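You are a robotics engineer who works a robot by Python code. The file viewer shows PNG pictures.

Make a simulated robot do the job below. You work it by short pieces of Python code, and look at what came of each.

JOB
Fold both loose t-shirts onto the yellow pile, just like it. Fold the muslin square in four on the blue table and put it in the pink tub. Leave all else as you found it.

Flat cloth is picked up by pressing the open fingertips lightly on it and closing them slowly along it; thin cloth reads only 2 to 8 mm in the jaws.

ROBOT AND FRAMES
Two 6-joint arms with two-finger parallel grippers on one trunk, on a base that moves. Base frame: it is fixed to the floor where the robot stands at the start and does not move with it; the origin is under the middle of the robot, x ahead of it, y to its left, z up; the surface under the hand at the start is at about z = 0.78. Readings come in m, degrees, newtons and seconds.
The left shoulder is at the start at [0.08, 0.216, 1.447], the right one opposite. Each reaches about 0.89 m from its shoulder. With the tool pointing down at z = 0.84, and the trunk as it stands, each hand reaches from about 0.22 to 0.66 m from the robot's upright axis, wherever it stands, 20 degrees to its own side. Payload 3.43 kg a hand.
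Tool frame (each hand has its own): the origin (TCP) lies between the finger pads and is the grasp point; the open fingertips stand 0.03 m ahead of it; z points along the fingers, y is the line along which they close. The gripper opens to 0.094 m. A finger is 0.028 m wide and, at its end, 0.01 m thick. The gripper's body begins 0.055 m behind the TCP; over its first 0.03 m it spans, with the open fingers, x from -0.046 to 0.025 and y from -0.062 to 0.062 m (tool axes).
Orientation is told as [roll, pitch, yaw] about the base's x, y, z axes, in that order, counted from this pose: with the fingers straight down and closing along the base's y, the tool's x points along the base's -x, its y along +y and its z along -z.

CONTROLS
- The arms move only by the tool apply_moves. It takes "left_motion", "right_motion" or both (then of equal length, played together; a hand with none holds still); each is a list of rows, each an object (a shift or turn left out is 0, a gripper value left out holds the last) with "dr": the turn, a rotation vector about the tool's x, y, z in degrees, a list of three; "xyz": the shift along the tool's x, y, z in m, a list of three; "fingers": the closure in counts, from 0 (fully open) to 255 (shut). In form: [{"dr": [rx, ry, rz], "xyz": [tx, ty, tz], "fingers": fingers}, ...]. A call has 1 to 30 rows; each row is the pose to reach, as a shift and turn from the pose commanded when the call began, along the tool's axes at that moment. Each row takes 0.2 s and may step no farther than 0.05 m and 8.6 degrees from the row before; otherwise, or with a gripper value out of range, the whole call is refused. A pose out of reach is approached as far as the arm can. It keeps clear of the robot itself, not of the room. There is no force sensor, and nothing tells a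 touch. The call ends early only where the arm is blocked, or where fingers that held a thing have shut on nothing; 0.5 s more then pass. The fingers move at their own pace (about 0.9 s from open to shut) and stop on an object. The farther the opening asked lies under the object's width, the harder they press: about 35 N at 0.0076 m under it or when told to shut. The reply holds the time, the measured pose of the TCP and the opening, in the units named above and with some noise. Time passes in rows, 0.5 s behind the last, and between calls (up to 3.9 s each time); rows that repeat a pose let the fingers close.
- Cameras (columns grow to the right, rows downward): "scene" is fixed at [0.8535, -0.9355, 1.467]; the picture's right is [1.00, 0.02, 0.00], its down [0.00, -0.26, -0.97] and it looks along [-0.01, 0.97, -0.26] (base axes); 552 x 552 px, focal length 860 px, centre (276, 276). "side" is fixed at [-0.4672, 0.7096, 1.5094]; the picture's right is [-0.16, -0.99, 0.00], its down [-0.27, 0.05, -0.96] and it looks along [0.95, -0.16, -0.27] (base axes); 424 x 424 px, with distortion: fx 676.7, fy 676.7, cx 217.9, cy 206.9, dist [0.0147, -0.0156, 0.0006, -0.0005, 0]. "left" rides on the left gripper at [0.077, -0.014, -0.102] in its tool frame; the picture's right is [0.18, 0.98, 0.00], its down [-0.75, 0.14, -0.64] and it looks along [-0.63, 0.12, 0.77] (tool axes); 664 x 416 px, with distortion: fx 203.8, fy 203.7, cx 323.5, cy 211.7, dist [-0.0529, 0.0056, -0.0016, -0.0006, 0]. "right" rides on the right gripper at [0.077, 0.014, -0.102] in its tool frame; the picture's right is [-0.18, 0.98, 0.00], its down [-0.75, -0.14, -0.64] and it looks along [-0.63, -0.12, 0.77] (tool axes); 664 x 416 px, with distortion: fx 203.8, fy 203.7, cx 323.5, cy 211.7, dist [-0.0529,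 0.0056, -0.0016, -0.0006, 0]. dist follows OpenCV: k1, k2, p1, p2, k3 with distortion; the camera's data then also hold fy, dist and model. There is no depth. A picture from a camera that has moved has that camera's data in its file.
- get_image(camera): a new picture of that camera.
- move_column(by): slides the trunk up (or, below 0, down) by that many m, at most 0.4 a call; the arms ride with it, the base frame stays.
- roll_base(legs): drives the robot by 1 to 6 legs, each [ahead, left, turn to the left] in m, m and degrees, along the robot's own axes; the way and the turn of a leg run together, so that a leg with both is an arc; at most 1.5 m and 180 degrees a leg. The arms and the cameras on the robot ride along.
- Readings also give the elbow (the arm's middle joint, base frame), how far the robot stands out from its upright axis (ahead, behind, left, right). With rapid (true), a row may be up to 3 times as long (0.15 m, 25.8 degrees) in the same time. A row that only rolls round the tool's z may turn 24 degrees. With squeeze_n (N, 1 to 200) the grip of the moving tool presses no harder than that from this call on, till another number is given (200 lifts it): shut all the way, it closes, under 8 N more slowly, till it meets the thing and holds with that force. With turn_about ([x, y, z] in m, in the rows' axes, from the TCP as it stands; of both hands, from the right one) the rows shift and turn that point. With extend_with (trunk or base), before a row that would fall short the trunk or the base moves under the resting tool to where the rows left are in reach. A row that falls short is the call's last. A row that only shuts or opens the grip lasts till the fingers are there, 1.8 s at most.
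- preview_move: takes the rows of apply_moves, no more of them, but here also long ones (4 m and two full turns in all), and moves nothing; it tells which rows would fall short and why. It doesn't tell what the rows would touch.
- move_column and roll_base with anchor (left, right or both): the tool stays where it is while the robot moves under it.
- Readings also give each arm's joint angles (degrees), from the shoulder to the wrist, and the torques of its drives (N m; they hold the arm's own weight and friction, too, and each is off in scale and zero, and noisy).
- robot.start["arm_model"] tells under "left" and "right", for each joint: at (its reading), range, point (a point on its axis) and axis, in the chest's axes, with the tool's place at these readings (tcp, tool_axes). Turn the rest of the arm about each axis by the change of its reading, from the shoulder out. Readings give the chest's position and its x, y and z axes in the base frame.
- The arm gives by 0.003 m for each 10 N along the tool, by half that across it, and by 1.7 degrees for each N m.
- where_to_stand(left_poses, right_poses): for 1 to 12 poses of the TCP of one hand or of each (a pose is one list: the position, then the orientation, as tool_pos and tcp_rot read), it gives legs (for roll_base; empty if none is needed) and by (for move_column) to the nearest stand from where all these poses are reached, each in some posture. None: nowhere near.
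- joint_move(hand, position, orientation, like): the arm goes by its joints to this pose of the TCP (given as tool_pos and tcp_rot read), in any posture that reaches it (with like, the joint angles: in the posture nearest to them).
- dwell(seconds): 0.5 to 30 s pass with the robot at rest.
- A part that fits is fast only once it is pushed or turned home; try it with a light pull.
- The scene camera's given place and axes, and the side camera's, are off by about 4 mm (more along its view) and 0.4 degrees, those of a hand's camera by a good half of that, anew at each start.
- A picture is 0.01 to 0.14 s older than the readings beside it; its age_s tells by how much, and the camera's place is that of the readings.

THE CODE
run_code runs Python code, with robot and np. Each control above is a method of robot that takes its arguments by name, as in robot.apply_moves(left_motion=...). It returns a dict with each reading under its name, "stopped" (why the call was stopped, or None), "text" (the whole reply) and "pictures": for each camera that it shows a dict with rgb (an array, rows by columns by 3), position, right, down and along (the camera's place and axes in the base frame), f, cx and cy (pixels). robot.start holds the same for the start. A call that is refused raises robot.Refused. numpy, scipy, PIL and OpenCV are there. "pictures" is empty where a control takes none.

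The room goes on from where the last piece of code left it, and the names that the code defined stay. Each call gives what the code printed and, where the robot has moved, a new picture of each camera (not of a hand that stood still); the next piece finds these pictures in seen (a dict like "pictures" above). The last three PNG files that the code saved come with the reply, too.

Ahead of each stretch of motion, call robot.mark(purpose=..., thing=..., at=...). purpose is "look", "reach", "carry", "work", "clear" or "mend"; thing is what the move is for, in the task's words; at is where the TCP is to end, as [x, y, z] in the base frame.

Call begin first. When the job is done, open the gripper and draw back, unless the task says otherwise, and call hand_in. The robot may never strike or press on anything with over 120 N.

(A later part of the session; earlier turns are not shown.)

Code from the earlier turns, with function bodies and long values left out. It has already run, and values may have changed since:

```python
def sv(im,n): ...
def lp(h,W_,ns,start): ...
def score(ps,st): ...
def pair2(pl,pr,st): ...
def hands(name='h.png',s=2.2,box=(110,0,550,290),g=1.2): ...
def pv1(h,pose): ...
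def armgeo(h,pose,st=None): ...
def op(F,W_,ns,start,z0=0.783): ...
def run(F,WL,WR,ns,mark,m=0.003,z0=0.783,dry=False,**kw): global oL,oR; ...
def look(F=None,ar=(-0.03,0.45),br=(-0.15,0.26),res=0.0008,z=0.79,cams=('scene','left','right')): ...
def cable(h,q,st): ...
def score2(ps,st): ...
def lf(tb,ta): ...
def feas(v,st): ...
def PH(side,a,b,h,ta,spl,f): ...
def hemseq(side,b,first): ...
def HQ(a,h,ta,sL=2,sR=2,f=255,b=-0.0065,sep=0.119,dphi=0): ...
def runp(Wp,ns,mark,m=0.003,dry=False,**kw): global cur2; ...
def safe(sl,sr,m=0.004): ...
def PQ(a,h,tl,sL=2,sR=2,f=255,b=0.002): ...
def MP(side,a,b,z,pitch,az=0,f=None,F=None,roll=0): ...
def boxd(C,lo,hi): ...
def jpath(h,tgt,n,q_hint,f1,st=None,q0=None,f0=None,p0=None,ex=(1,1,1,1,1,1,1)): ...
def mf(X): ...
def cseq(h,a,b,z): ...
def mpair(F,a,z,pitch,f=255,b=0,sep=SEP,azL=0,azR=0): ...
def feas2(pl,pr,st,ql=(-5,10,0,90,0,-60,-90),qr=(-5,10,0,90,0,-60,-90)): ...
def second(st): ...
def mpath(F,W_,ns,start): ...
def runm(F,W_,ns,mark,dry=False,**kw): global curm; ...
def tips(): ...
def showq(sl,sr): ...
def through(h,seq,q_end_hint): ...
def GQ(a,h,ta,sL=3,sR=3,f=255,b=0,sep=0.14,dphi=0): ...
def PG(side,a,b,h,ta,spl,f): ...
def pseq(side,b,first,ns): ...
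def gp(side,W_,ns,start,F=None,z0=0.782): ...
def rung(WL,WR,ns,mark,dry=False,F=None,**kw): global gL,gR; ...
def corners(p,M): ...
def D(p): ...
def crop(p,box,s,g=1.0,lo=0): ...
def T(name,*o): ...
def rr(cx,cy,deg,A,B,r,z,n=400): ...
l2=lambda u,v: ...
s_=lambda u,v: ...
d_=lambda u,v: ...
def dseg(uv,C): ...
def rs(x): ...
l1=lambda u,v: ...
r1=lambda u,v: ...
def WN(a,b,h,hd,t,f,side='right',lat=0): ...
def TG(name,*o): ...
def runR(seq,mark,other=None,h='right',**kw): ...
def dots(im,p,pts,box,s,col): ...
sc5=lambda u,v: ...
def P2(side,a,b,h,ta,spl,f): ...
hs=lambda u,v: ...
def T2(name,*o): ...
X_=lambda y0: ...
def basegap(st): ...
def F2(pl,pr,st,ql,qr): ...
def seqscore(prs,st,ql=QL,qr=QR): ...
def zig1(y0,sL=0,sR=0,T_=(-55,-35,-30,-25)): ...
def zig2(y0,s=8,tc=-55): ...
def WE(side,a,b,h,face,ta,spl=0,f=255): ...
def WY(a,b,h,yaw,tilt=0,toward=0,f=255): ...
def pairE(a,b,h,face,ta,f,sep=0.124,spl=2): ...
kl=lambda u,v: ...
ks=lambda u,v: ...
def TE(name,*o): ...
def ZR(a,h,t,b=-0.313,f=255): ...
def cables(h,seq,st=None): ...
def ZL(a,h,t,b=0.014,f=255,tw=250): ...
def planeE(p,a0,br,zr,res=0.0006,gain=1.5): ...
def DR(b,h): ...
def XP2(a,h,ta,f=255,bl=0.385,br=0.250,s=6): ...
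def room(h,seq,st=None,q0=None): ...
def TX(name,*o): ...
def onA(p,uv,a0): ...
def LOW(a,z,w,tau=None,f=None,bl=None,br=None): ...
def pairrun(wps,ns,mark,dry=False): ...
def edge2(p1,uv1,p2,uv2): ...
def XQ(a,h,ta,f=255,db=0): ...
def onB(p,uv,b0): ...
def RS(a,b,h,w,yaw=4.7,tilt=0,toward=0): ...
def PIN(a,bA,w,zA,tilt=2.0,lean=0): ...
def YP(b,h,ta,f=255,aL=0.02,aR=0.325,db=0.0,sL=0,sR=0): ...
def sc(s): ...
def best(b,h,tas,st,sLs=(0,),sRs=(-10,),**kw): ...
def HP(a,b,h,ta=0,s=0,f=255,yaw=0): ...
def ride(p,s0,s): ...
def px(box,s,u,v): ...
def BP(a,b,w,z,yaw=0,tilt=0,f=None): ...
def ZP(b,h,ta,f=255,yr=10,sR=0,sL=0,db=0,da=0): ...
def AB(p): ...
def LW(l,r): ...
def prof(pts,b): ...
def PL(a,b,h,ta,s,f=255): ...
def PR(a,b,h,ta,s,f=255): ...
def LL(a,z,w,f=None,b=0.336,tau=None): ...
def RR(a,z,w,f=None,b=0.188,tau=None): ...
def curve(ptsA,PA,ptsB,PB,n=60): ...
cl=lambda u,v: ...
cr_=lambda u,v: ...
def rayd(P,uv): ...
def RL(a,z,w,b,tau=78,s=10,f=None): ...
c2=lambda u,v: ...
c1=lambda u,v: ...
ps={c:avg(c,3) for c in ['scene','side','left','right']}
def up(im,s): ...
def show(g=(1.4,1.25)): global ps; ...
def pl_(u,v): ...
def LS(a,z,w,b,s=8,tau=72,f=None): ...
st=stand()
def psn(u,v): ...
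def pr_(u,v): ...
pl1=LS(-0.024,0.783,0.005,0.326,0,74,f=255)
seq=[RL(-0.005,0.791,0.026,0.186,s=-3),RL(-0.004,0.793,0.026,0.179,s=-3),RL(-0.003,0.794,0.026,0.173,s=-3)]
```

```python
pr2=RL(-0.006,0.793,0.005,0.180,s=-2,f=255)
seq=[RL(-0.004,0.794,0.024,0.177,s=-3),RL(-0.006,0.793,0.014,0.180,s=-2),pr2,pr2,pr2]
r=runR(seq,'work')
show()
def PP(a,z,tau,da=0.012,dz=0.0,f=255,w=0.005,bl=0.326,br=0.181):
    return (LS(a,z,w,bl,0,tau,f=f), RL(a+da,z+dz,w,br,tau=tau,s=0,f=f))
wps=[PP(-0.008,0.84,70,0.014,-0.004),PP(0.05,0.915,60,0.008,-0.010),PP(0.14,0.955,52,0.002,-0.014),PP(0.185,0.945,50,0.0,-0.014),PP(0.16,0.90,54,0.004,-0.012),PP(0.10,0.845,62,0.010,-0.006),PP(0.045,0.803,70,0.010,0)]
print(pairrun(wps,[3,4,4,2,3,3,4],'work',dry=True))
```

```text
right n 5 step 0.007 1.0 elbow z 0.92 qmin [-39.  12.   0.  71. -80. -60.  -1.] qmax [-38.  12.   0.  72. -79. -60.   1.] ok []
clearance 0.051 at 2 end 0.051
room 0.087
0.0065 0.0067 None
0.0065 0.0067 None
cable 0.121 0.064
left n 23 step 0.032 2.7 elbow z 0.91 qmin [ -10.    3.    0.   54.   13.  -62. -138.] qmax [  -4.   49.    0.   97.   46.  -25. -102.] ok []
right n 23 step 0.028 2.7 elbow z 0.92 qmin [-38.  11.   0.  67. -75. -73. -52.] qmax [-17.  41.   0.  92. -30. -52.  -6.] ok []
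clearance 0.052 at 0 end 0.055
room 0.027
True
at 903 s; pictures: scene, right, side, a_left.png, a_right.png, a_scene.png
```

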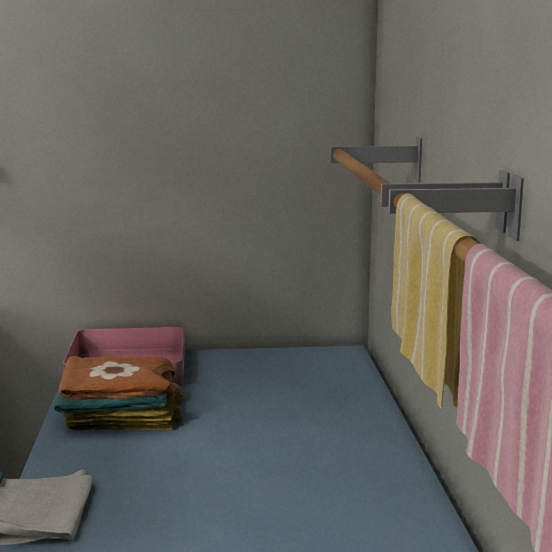

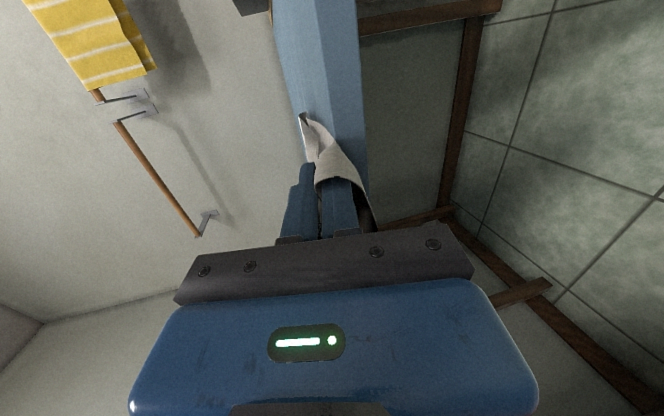

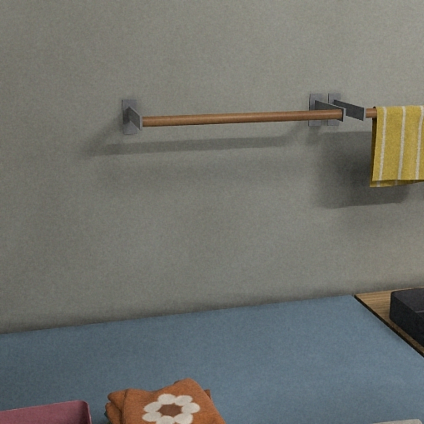

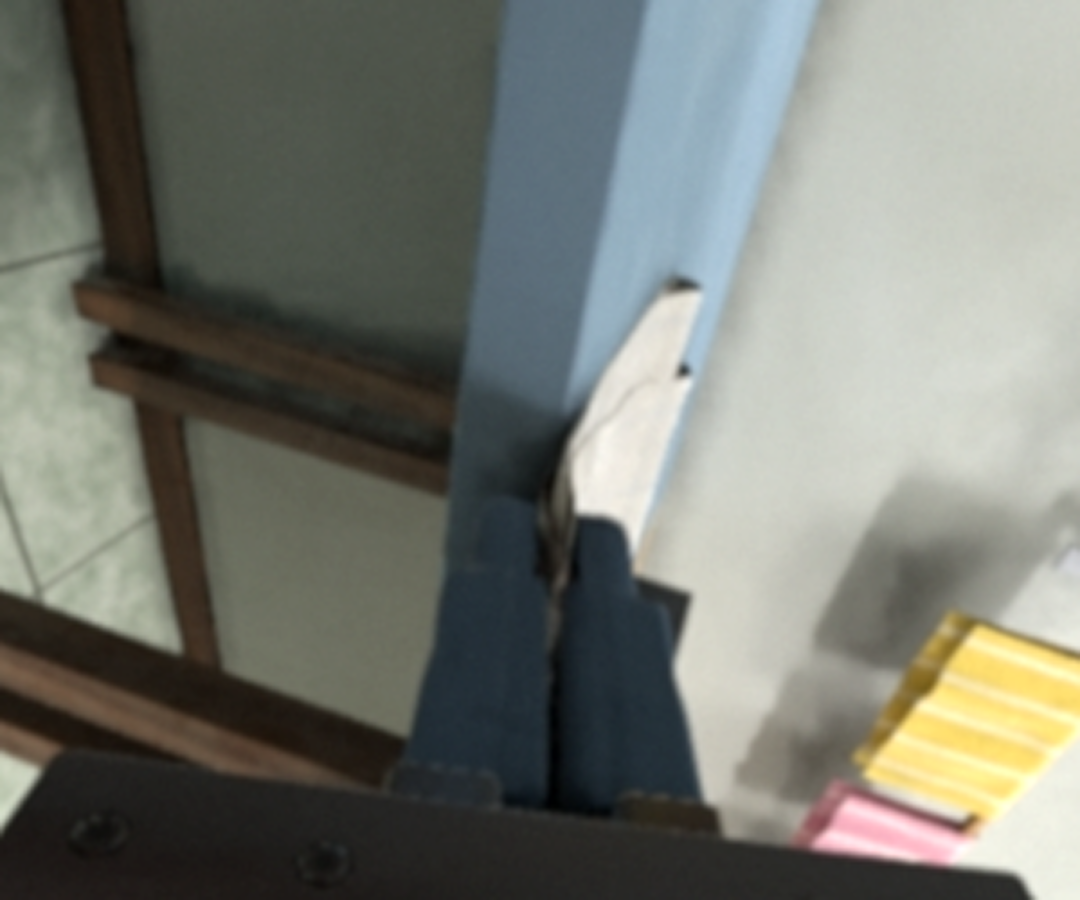

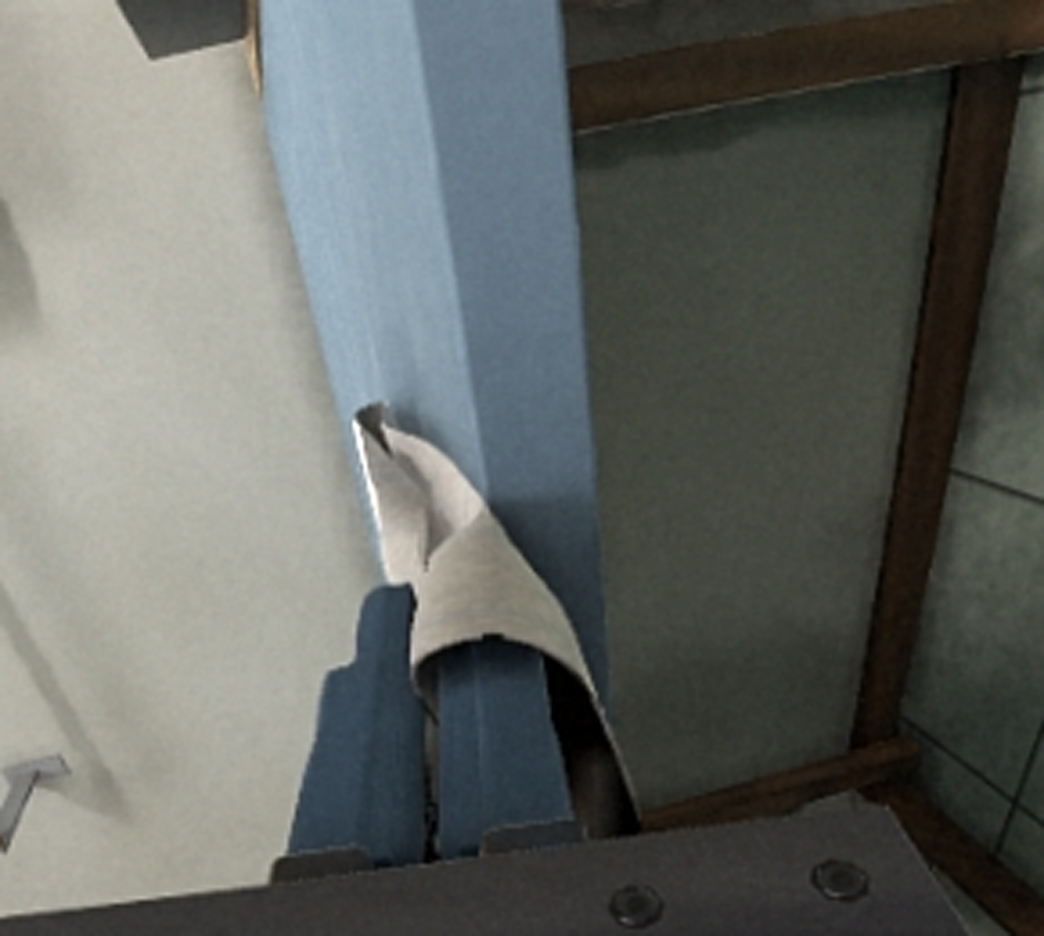

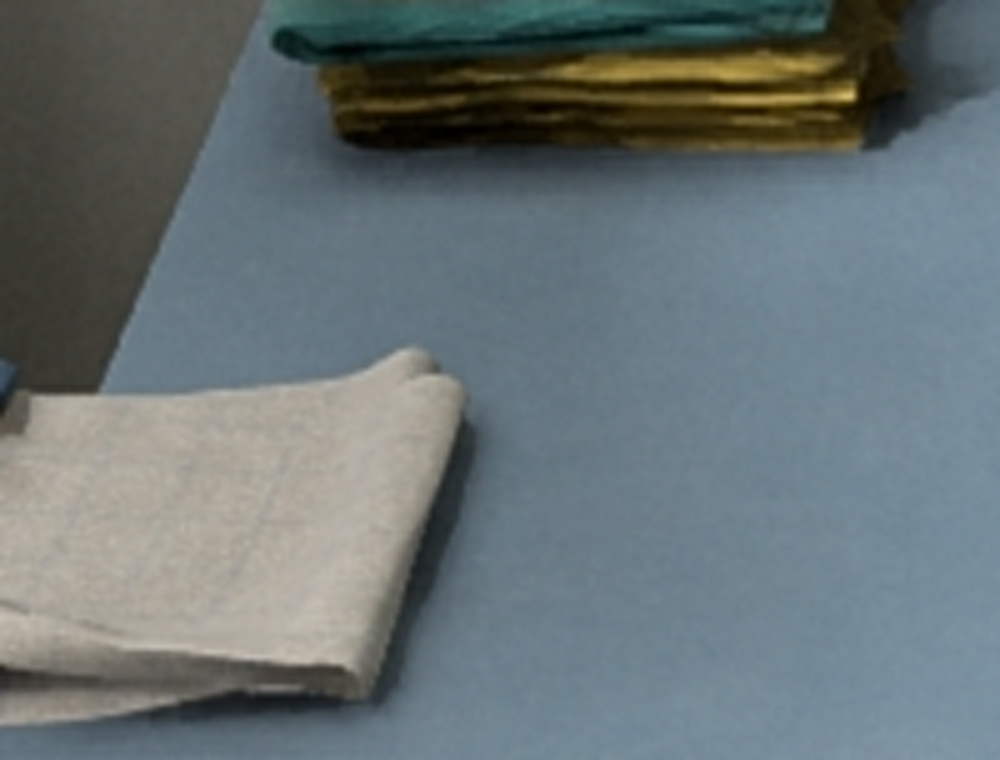

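```python
r=pairrun(wps[:3]+[PP(0.18,0.957,50,0.0,-0.014)],[3,4,4,2],'work')
show()
sv(crop(ps['scene'],(0,300,252,552),4,1.4),'a_scene.png')
```

```text
cable 0.121 0.064
left n 13 step 0.027 2.5 elbow z 0.91 qmin [ -10.    3.    0.   57.   12.  -62. -138.] qmax [  -4.   49.    0.   97.   46.  -26. -102.] ok []
right n 13 step 0.025 2.7 elbow z 0.92 qmin [-38.  11.   0.  70. -75. -72. -53.] qmax [-18.  41.   0.  92. -30. -59.  -6.] ok []
clearance 0.052 at 0 end 0.056
room 0.091
0.0065 0.0067 None
0.0065 0.0067 None
at 908 s; pictures: scene, right, left, side, a_left.png, a_right.png, a_scene.png
```

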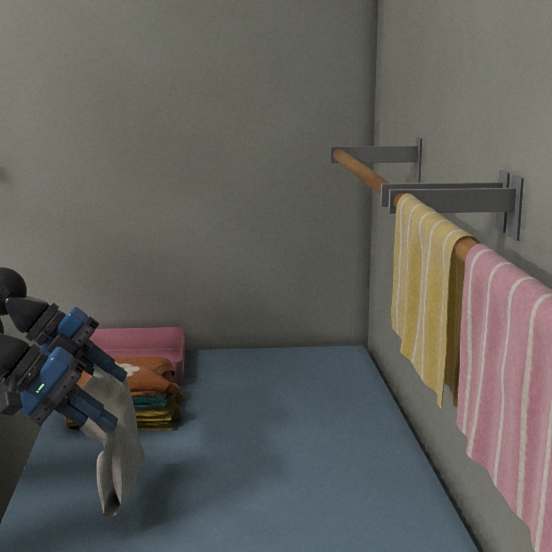

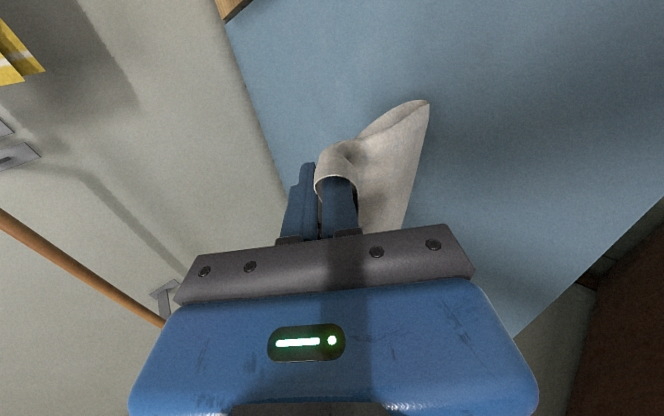

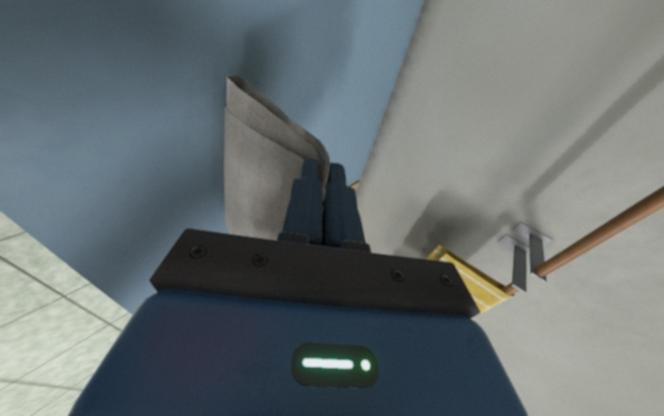

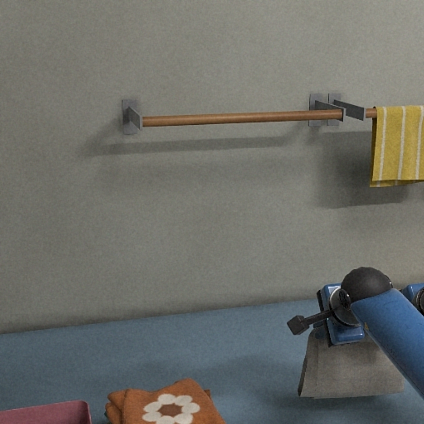

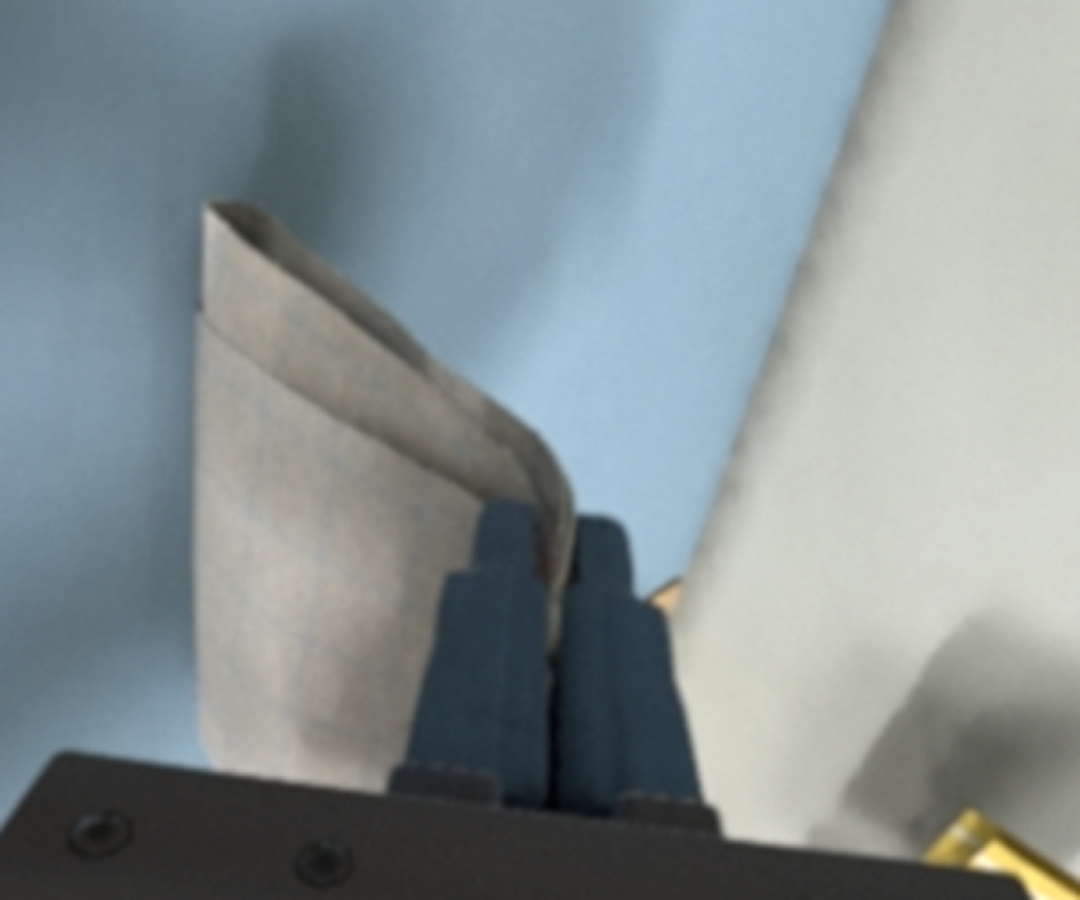

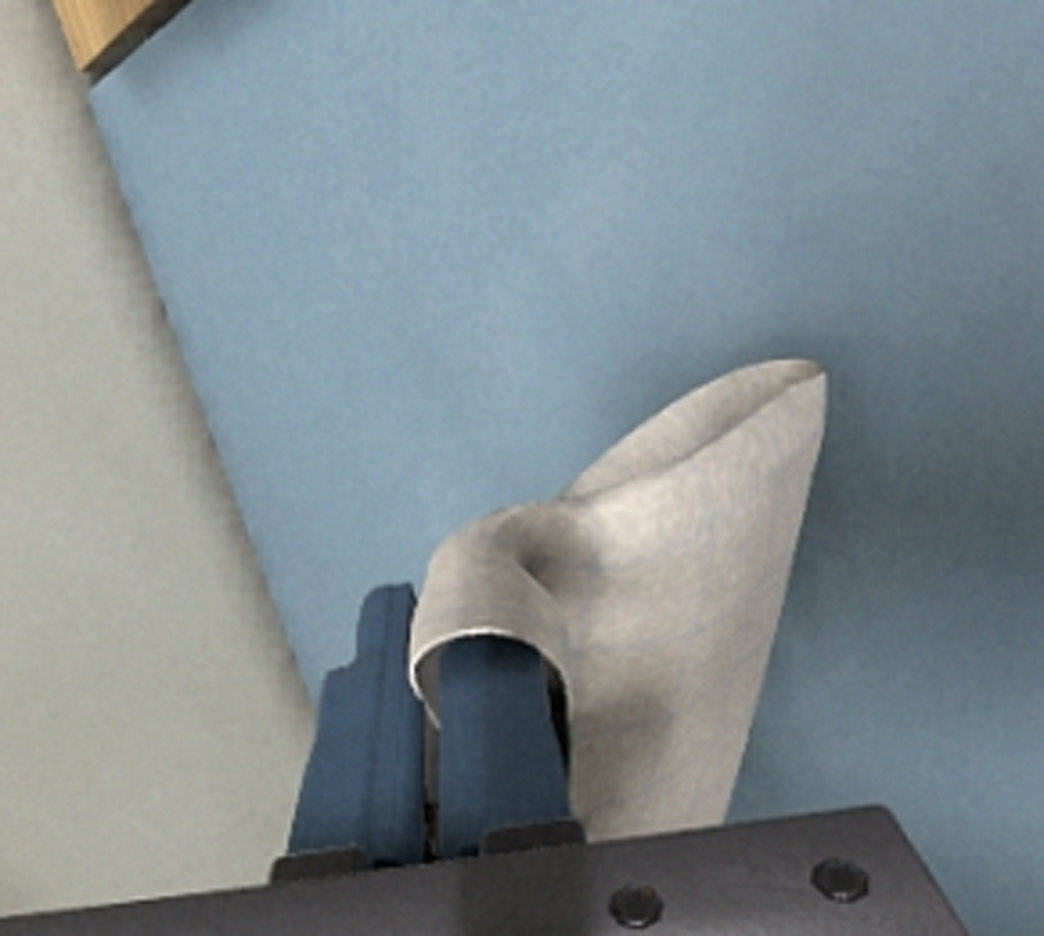

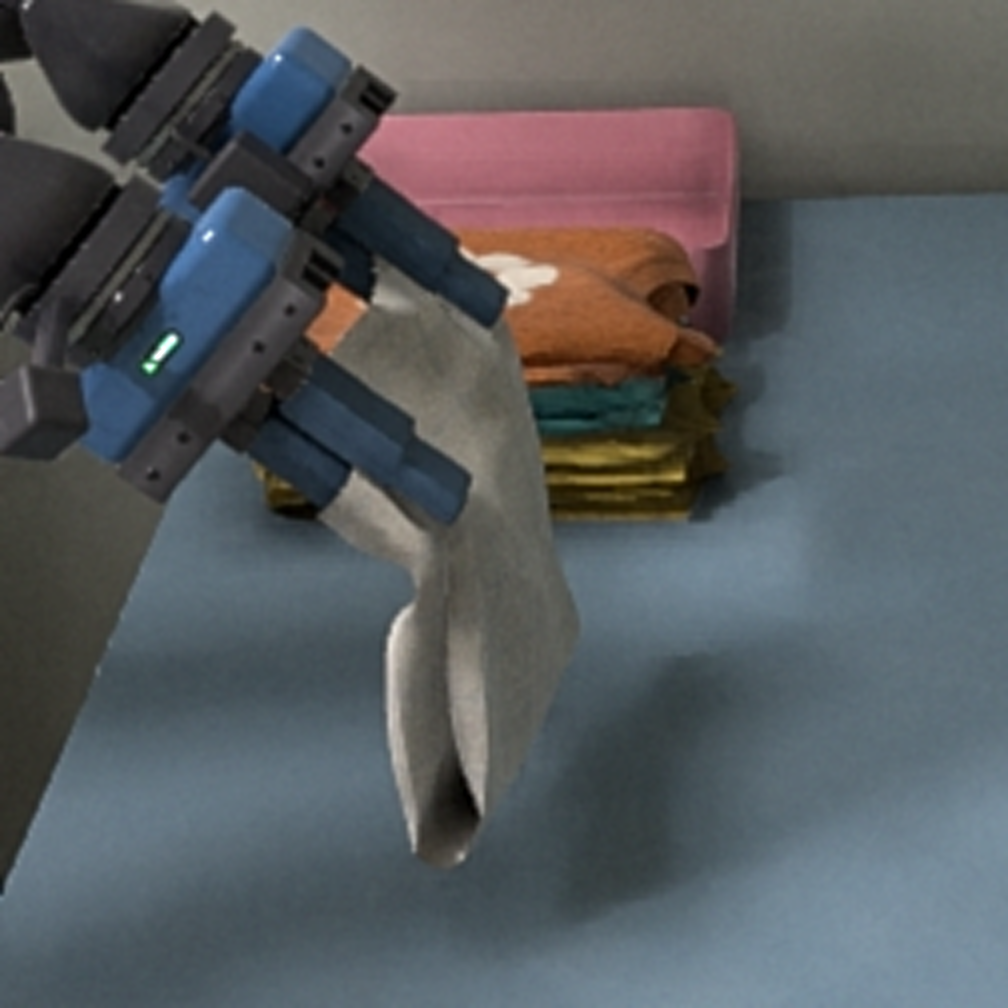

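```python
wps=[PP(0.168,0.925,52,0.002,-0.012),PP(0.128,0.885,57,0.006,-0.010),PP(0.080,0.838,64,0.010,-0.005),PP(0.040,0.806,70,0.010,0.0),PP(0.012,0.797,72,0.008,0.002)]
r=pairrun(wps,[3,3,3,3,3],'work')
show()
sv(crop(ps['scene'],(0,400,200,552),5,1.4),'a_scene.png')
```

```text
cable 0.121 0.072
left n 15 step 0.025 2.3 elbow z 0.92 qmin [ -10.    8.    0.   57.   13.  -56. -137.] qmax [  -5.   47.    0.   81.   45.  -24. -103.] ok []
right n 15 step 0.022 2.3 elbow z 0.92 qmin [-34.  13.   0.  69. -70. -68. -52.] qmax [-18.  40.   0.  75. -31. -53. -10.] ok []
clearance 0.055 at 0 end 0.055
room 0.033
0.0065 0.0067 None
0.0065 0.0067 None
at 911 s; pictures: scene, right, left, side, a_left.png, a_right.png, a_scene.png
```

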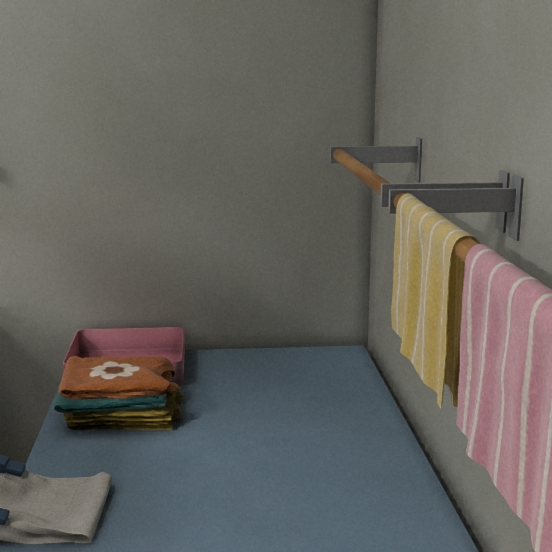

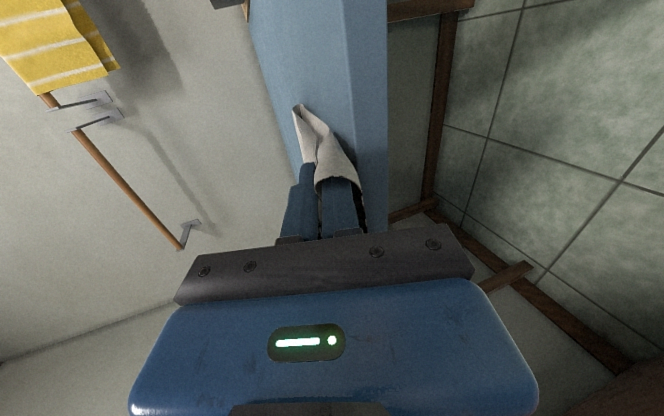

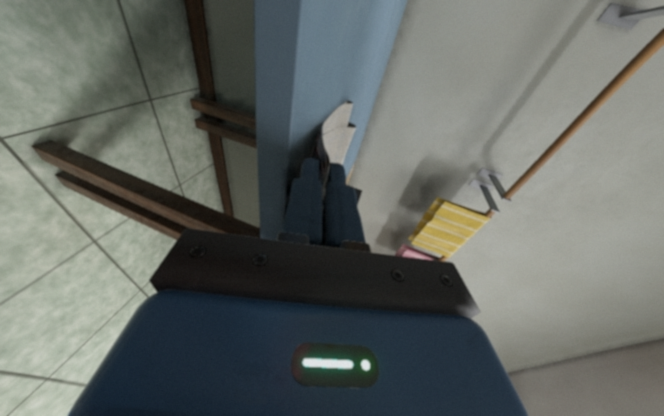

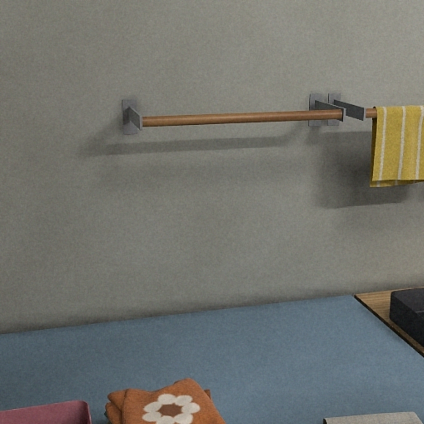

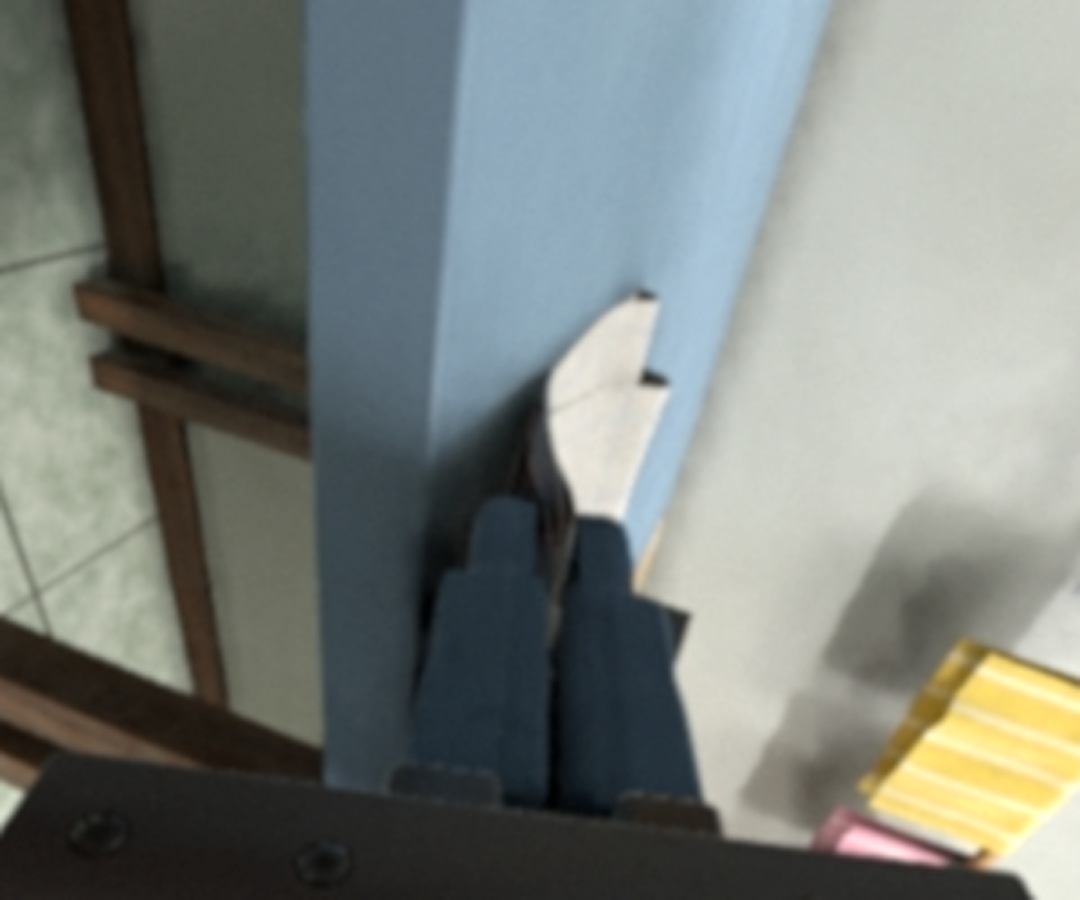

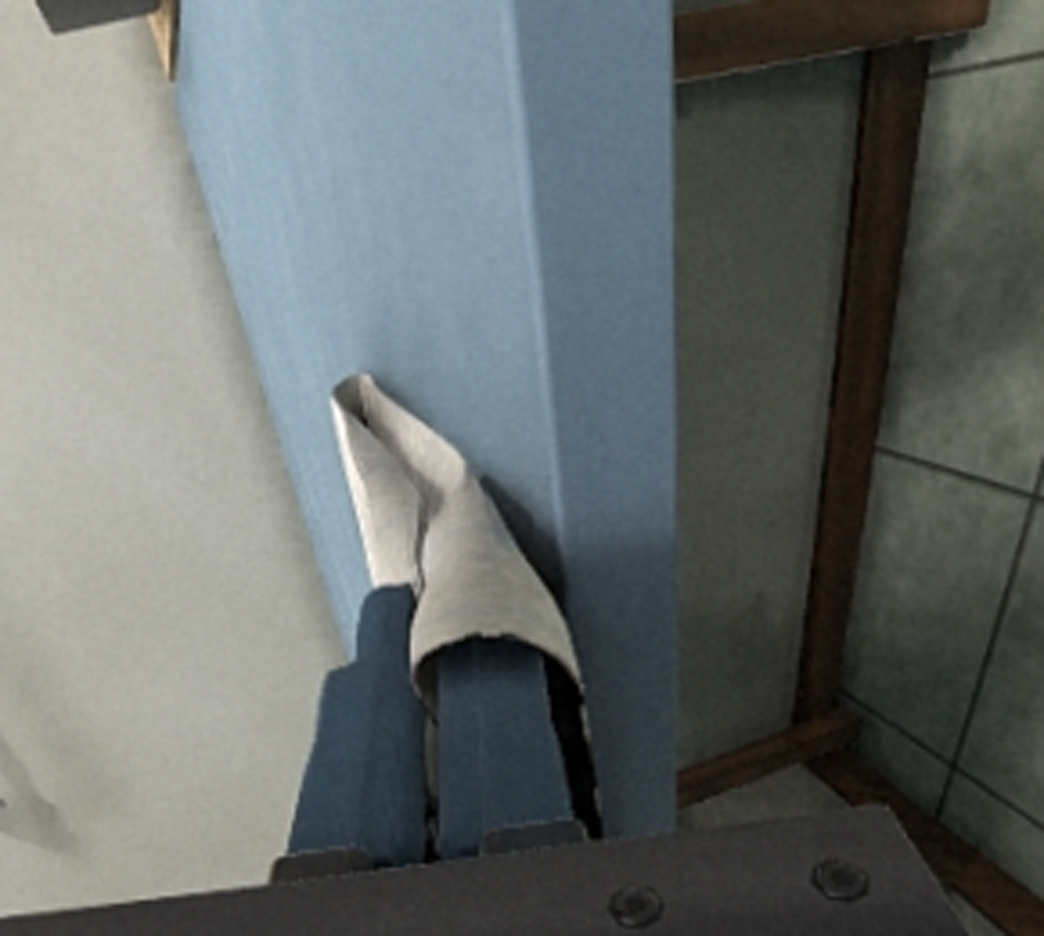

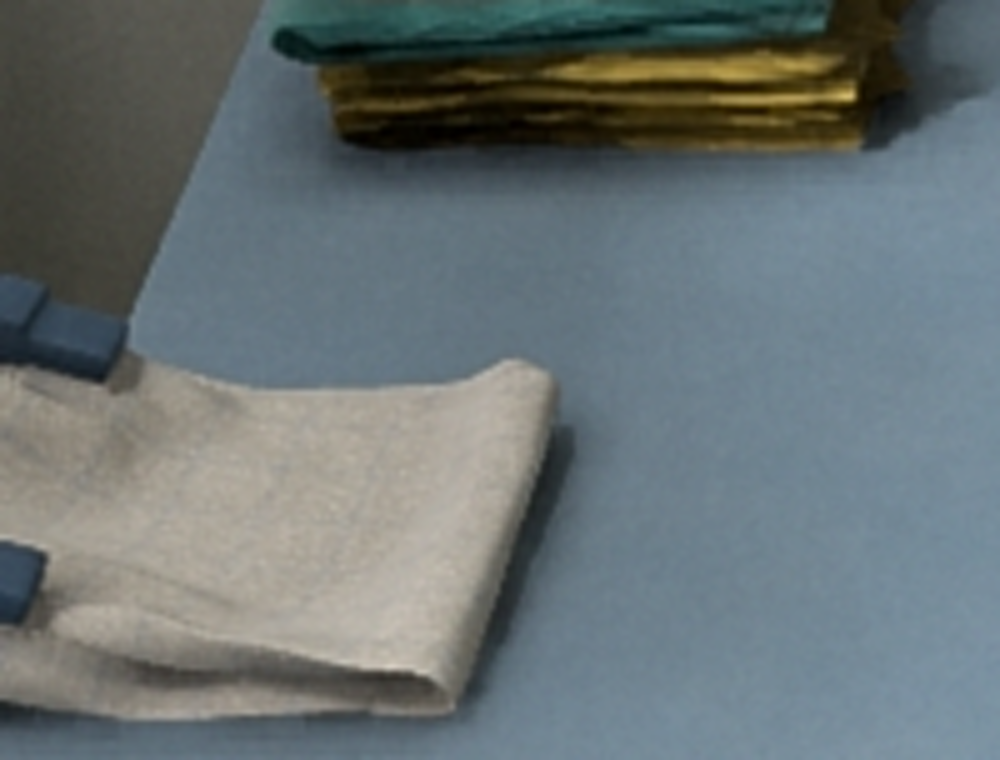

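```python
Lq=[(0.012,0.797,0.016),(0.011,0.796,0.026),(0.003,0.795,0.032),(-0.006,0.793,0.038),(-0.015,0.786,0.046),(-0.024,0.775,0.056),(-0.031,0.762,0.066),(-0.034,0.750,0.072),(-0.032,0.742,0.076)]
Rq=[(0.020,0.799,0.016),(0.019,0.798,0.028),(0.009,0.799,0.034),(-0.003,0.800,0.038),(-0.015,0.799,0.044),(-0.025,0.790,0.052),(-0.032,0.773,0.062),(-0.035,0.755,0.072),(-0.033,0.742,0.076)]
sl=[LS(a,z,w,0.326,0,72) for a,z,w in Lq]; sr=[RL(a,z,w,0.181,tau=72,s=0) for a,z,w in Rq]
r=runR(sr,'clear',other=sl)
show()
```

```text
left n 9 step 0.010 0.0 elbow z 0.91 qmin [  -5.    3.    0.   81.   42.  -26. -145.] qmax [  -4.    8.    0.   87.   52.  -23. -134.] ok []
right n 9 step 0.013 0.0 elbow z 0.92 qmin [-39.   9.   0.  75. -72. -61. -13.] qmax [-34.  13.   0.  82. -68. -55.  -4.] ok []
clearance 0.055 at 0 end 0.055
room 0.067
0.0756 0.0758 None
0.0756 0.0758 None
at 914 s; pictures: scene, right, left, side, a_left.png, a_right.png, a_scene.png
```

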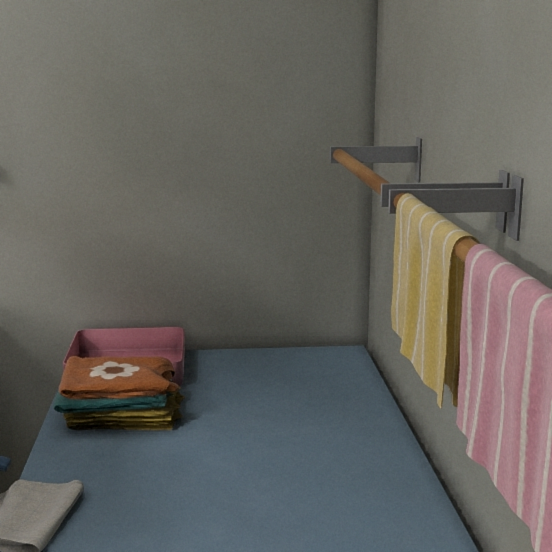

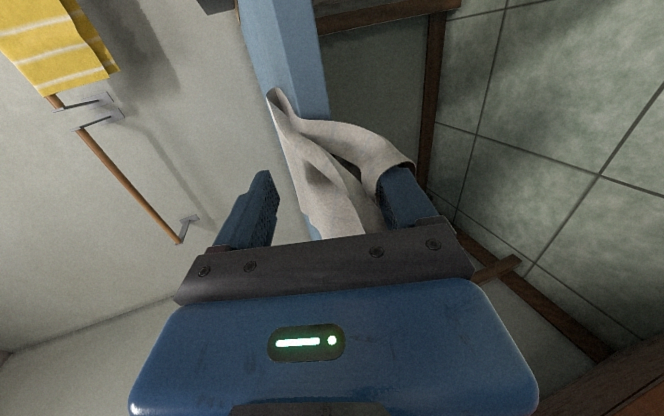

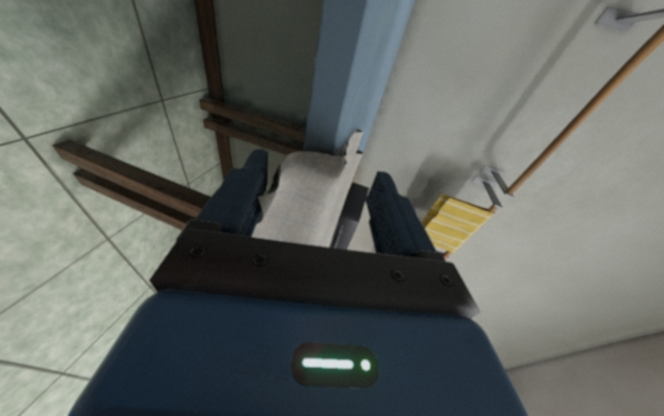

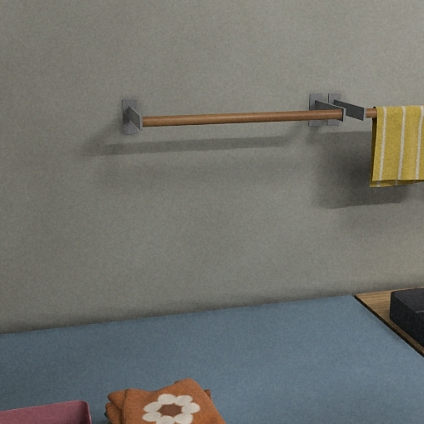

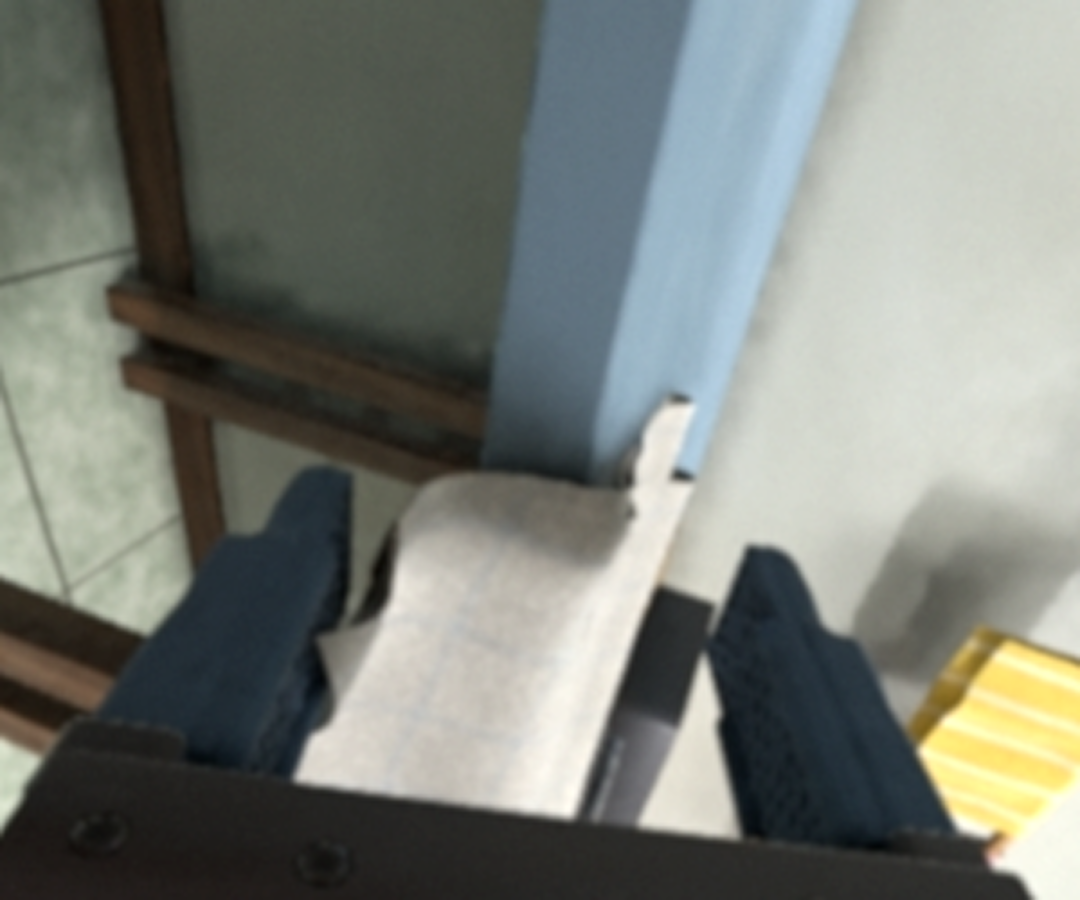

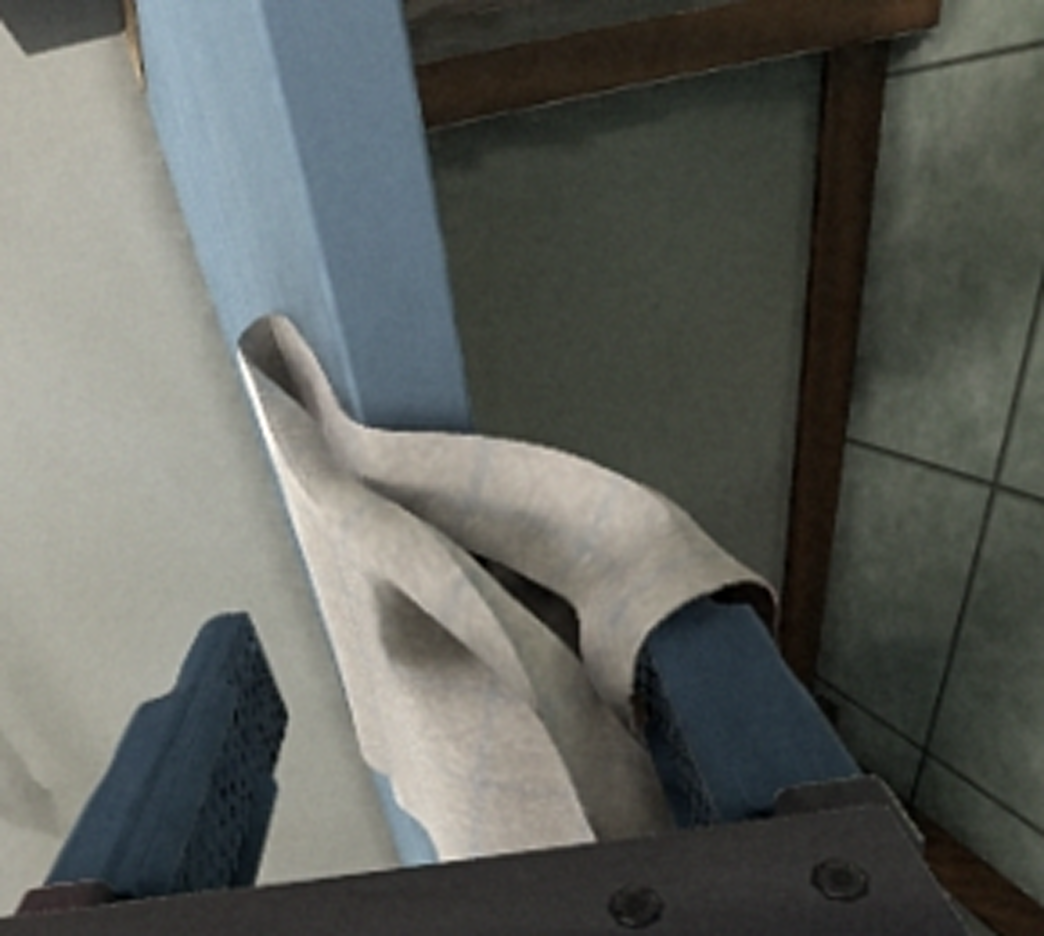

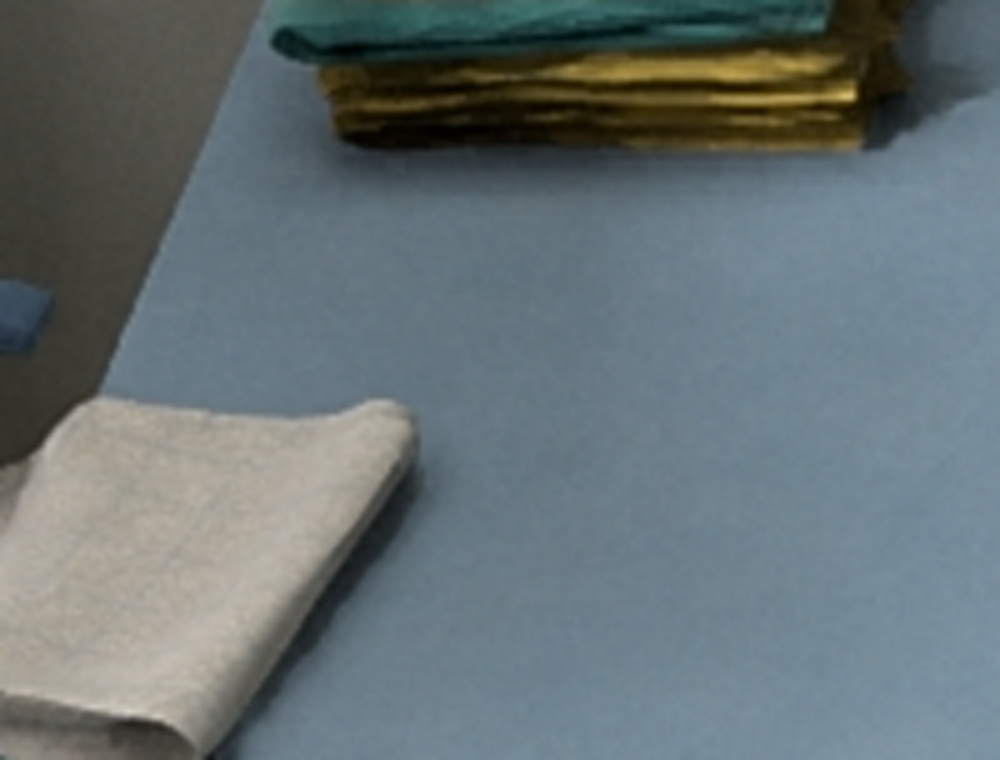

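```python
Lq=[(-0.038,0.751,0.072),(-0.043,0.762,0.064),(-0.046,0.773,0.054),(-0.047,0.783,0.044)]
Rq=[(-0.039,0.752,0.072),(-0.044,0.764,0.064),(-0.046,0.776,0.054),(-0.046,0.787,0.044)]
sl=[LS(a,z,w,0.324,0,72) for a,z,w in Lq]; sr=[RL(a,z,w,0.181,tau=72,s=0) for a,z,w in Rq]
r=runR(sr,'mend',other=sl)
show()
```

```text
left n 4 step 0.010 0.0 elbow z 0.91 qmin [  -4.   -0.    0.   85.   44.  -27. -142.] qmax [  -3.    2.    0.   92.   49.  -24. -136.] ok []
right n 4 step 0.010 0.0 elbow z 0.92 qmin [-41.   7.   0.  78. -71. -63. -10.] qmax [-40.   9.   0.  83. -69. -60.  -6.] ok []
clearance 0.053 at 0 end 0.053
room 0.090
0.0443 0.0439 None
0.0443 0.0439 None
at 915 s; pictures: scene, right, left, side, a_left.png, a_right.png, a_scene.png
```

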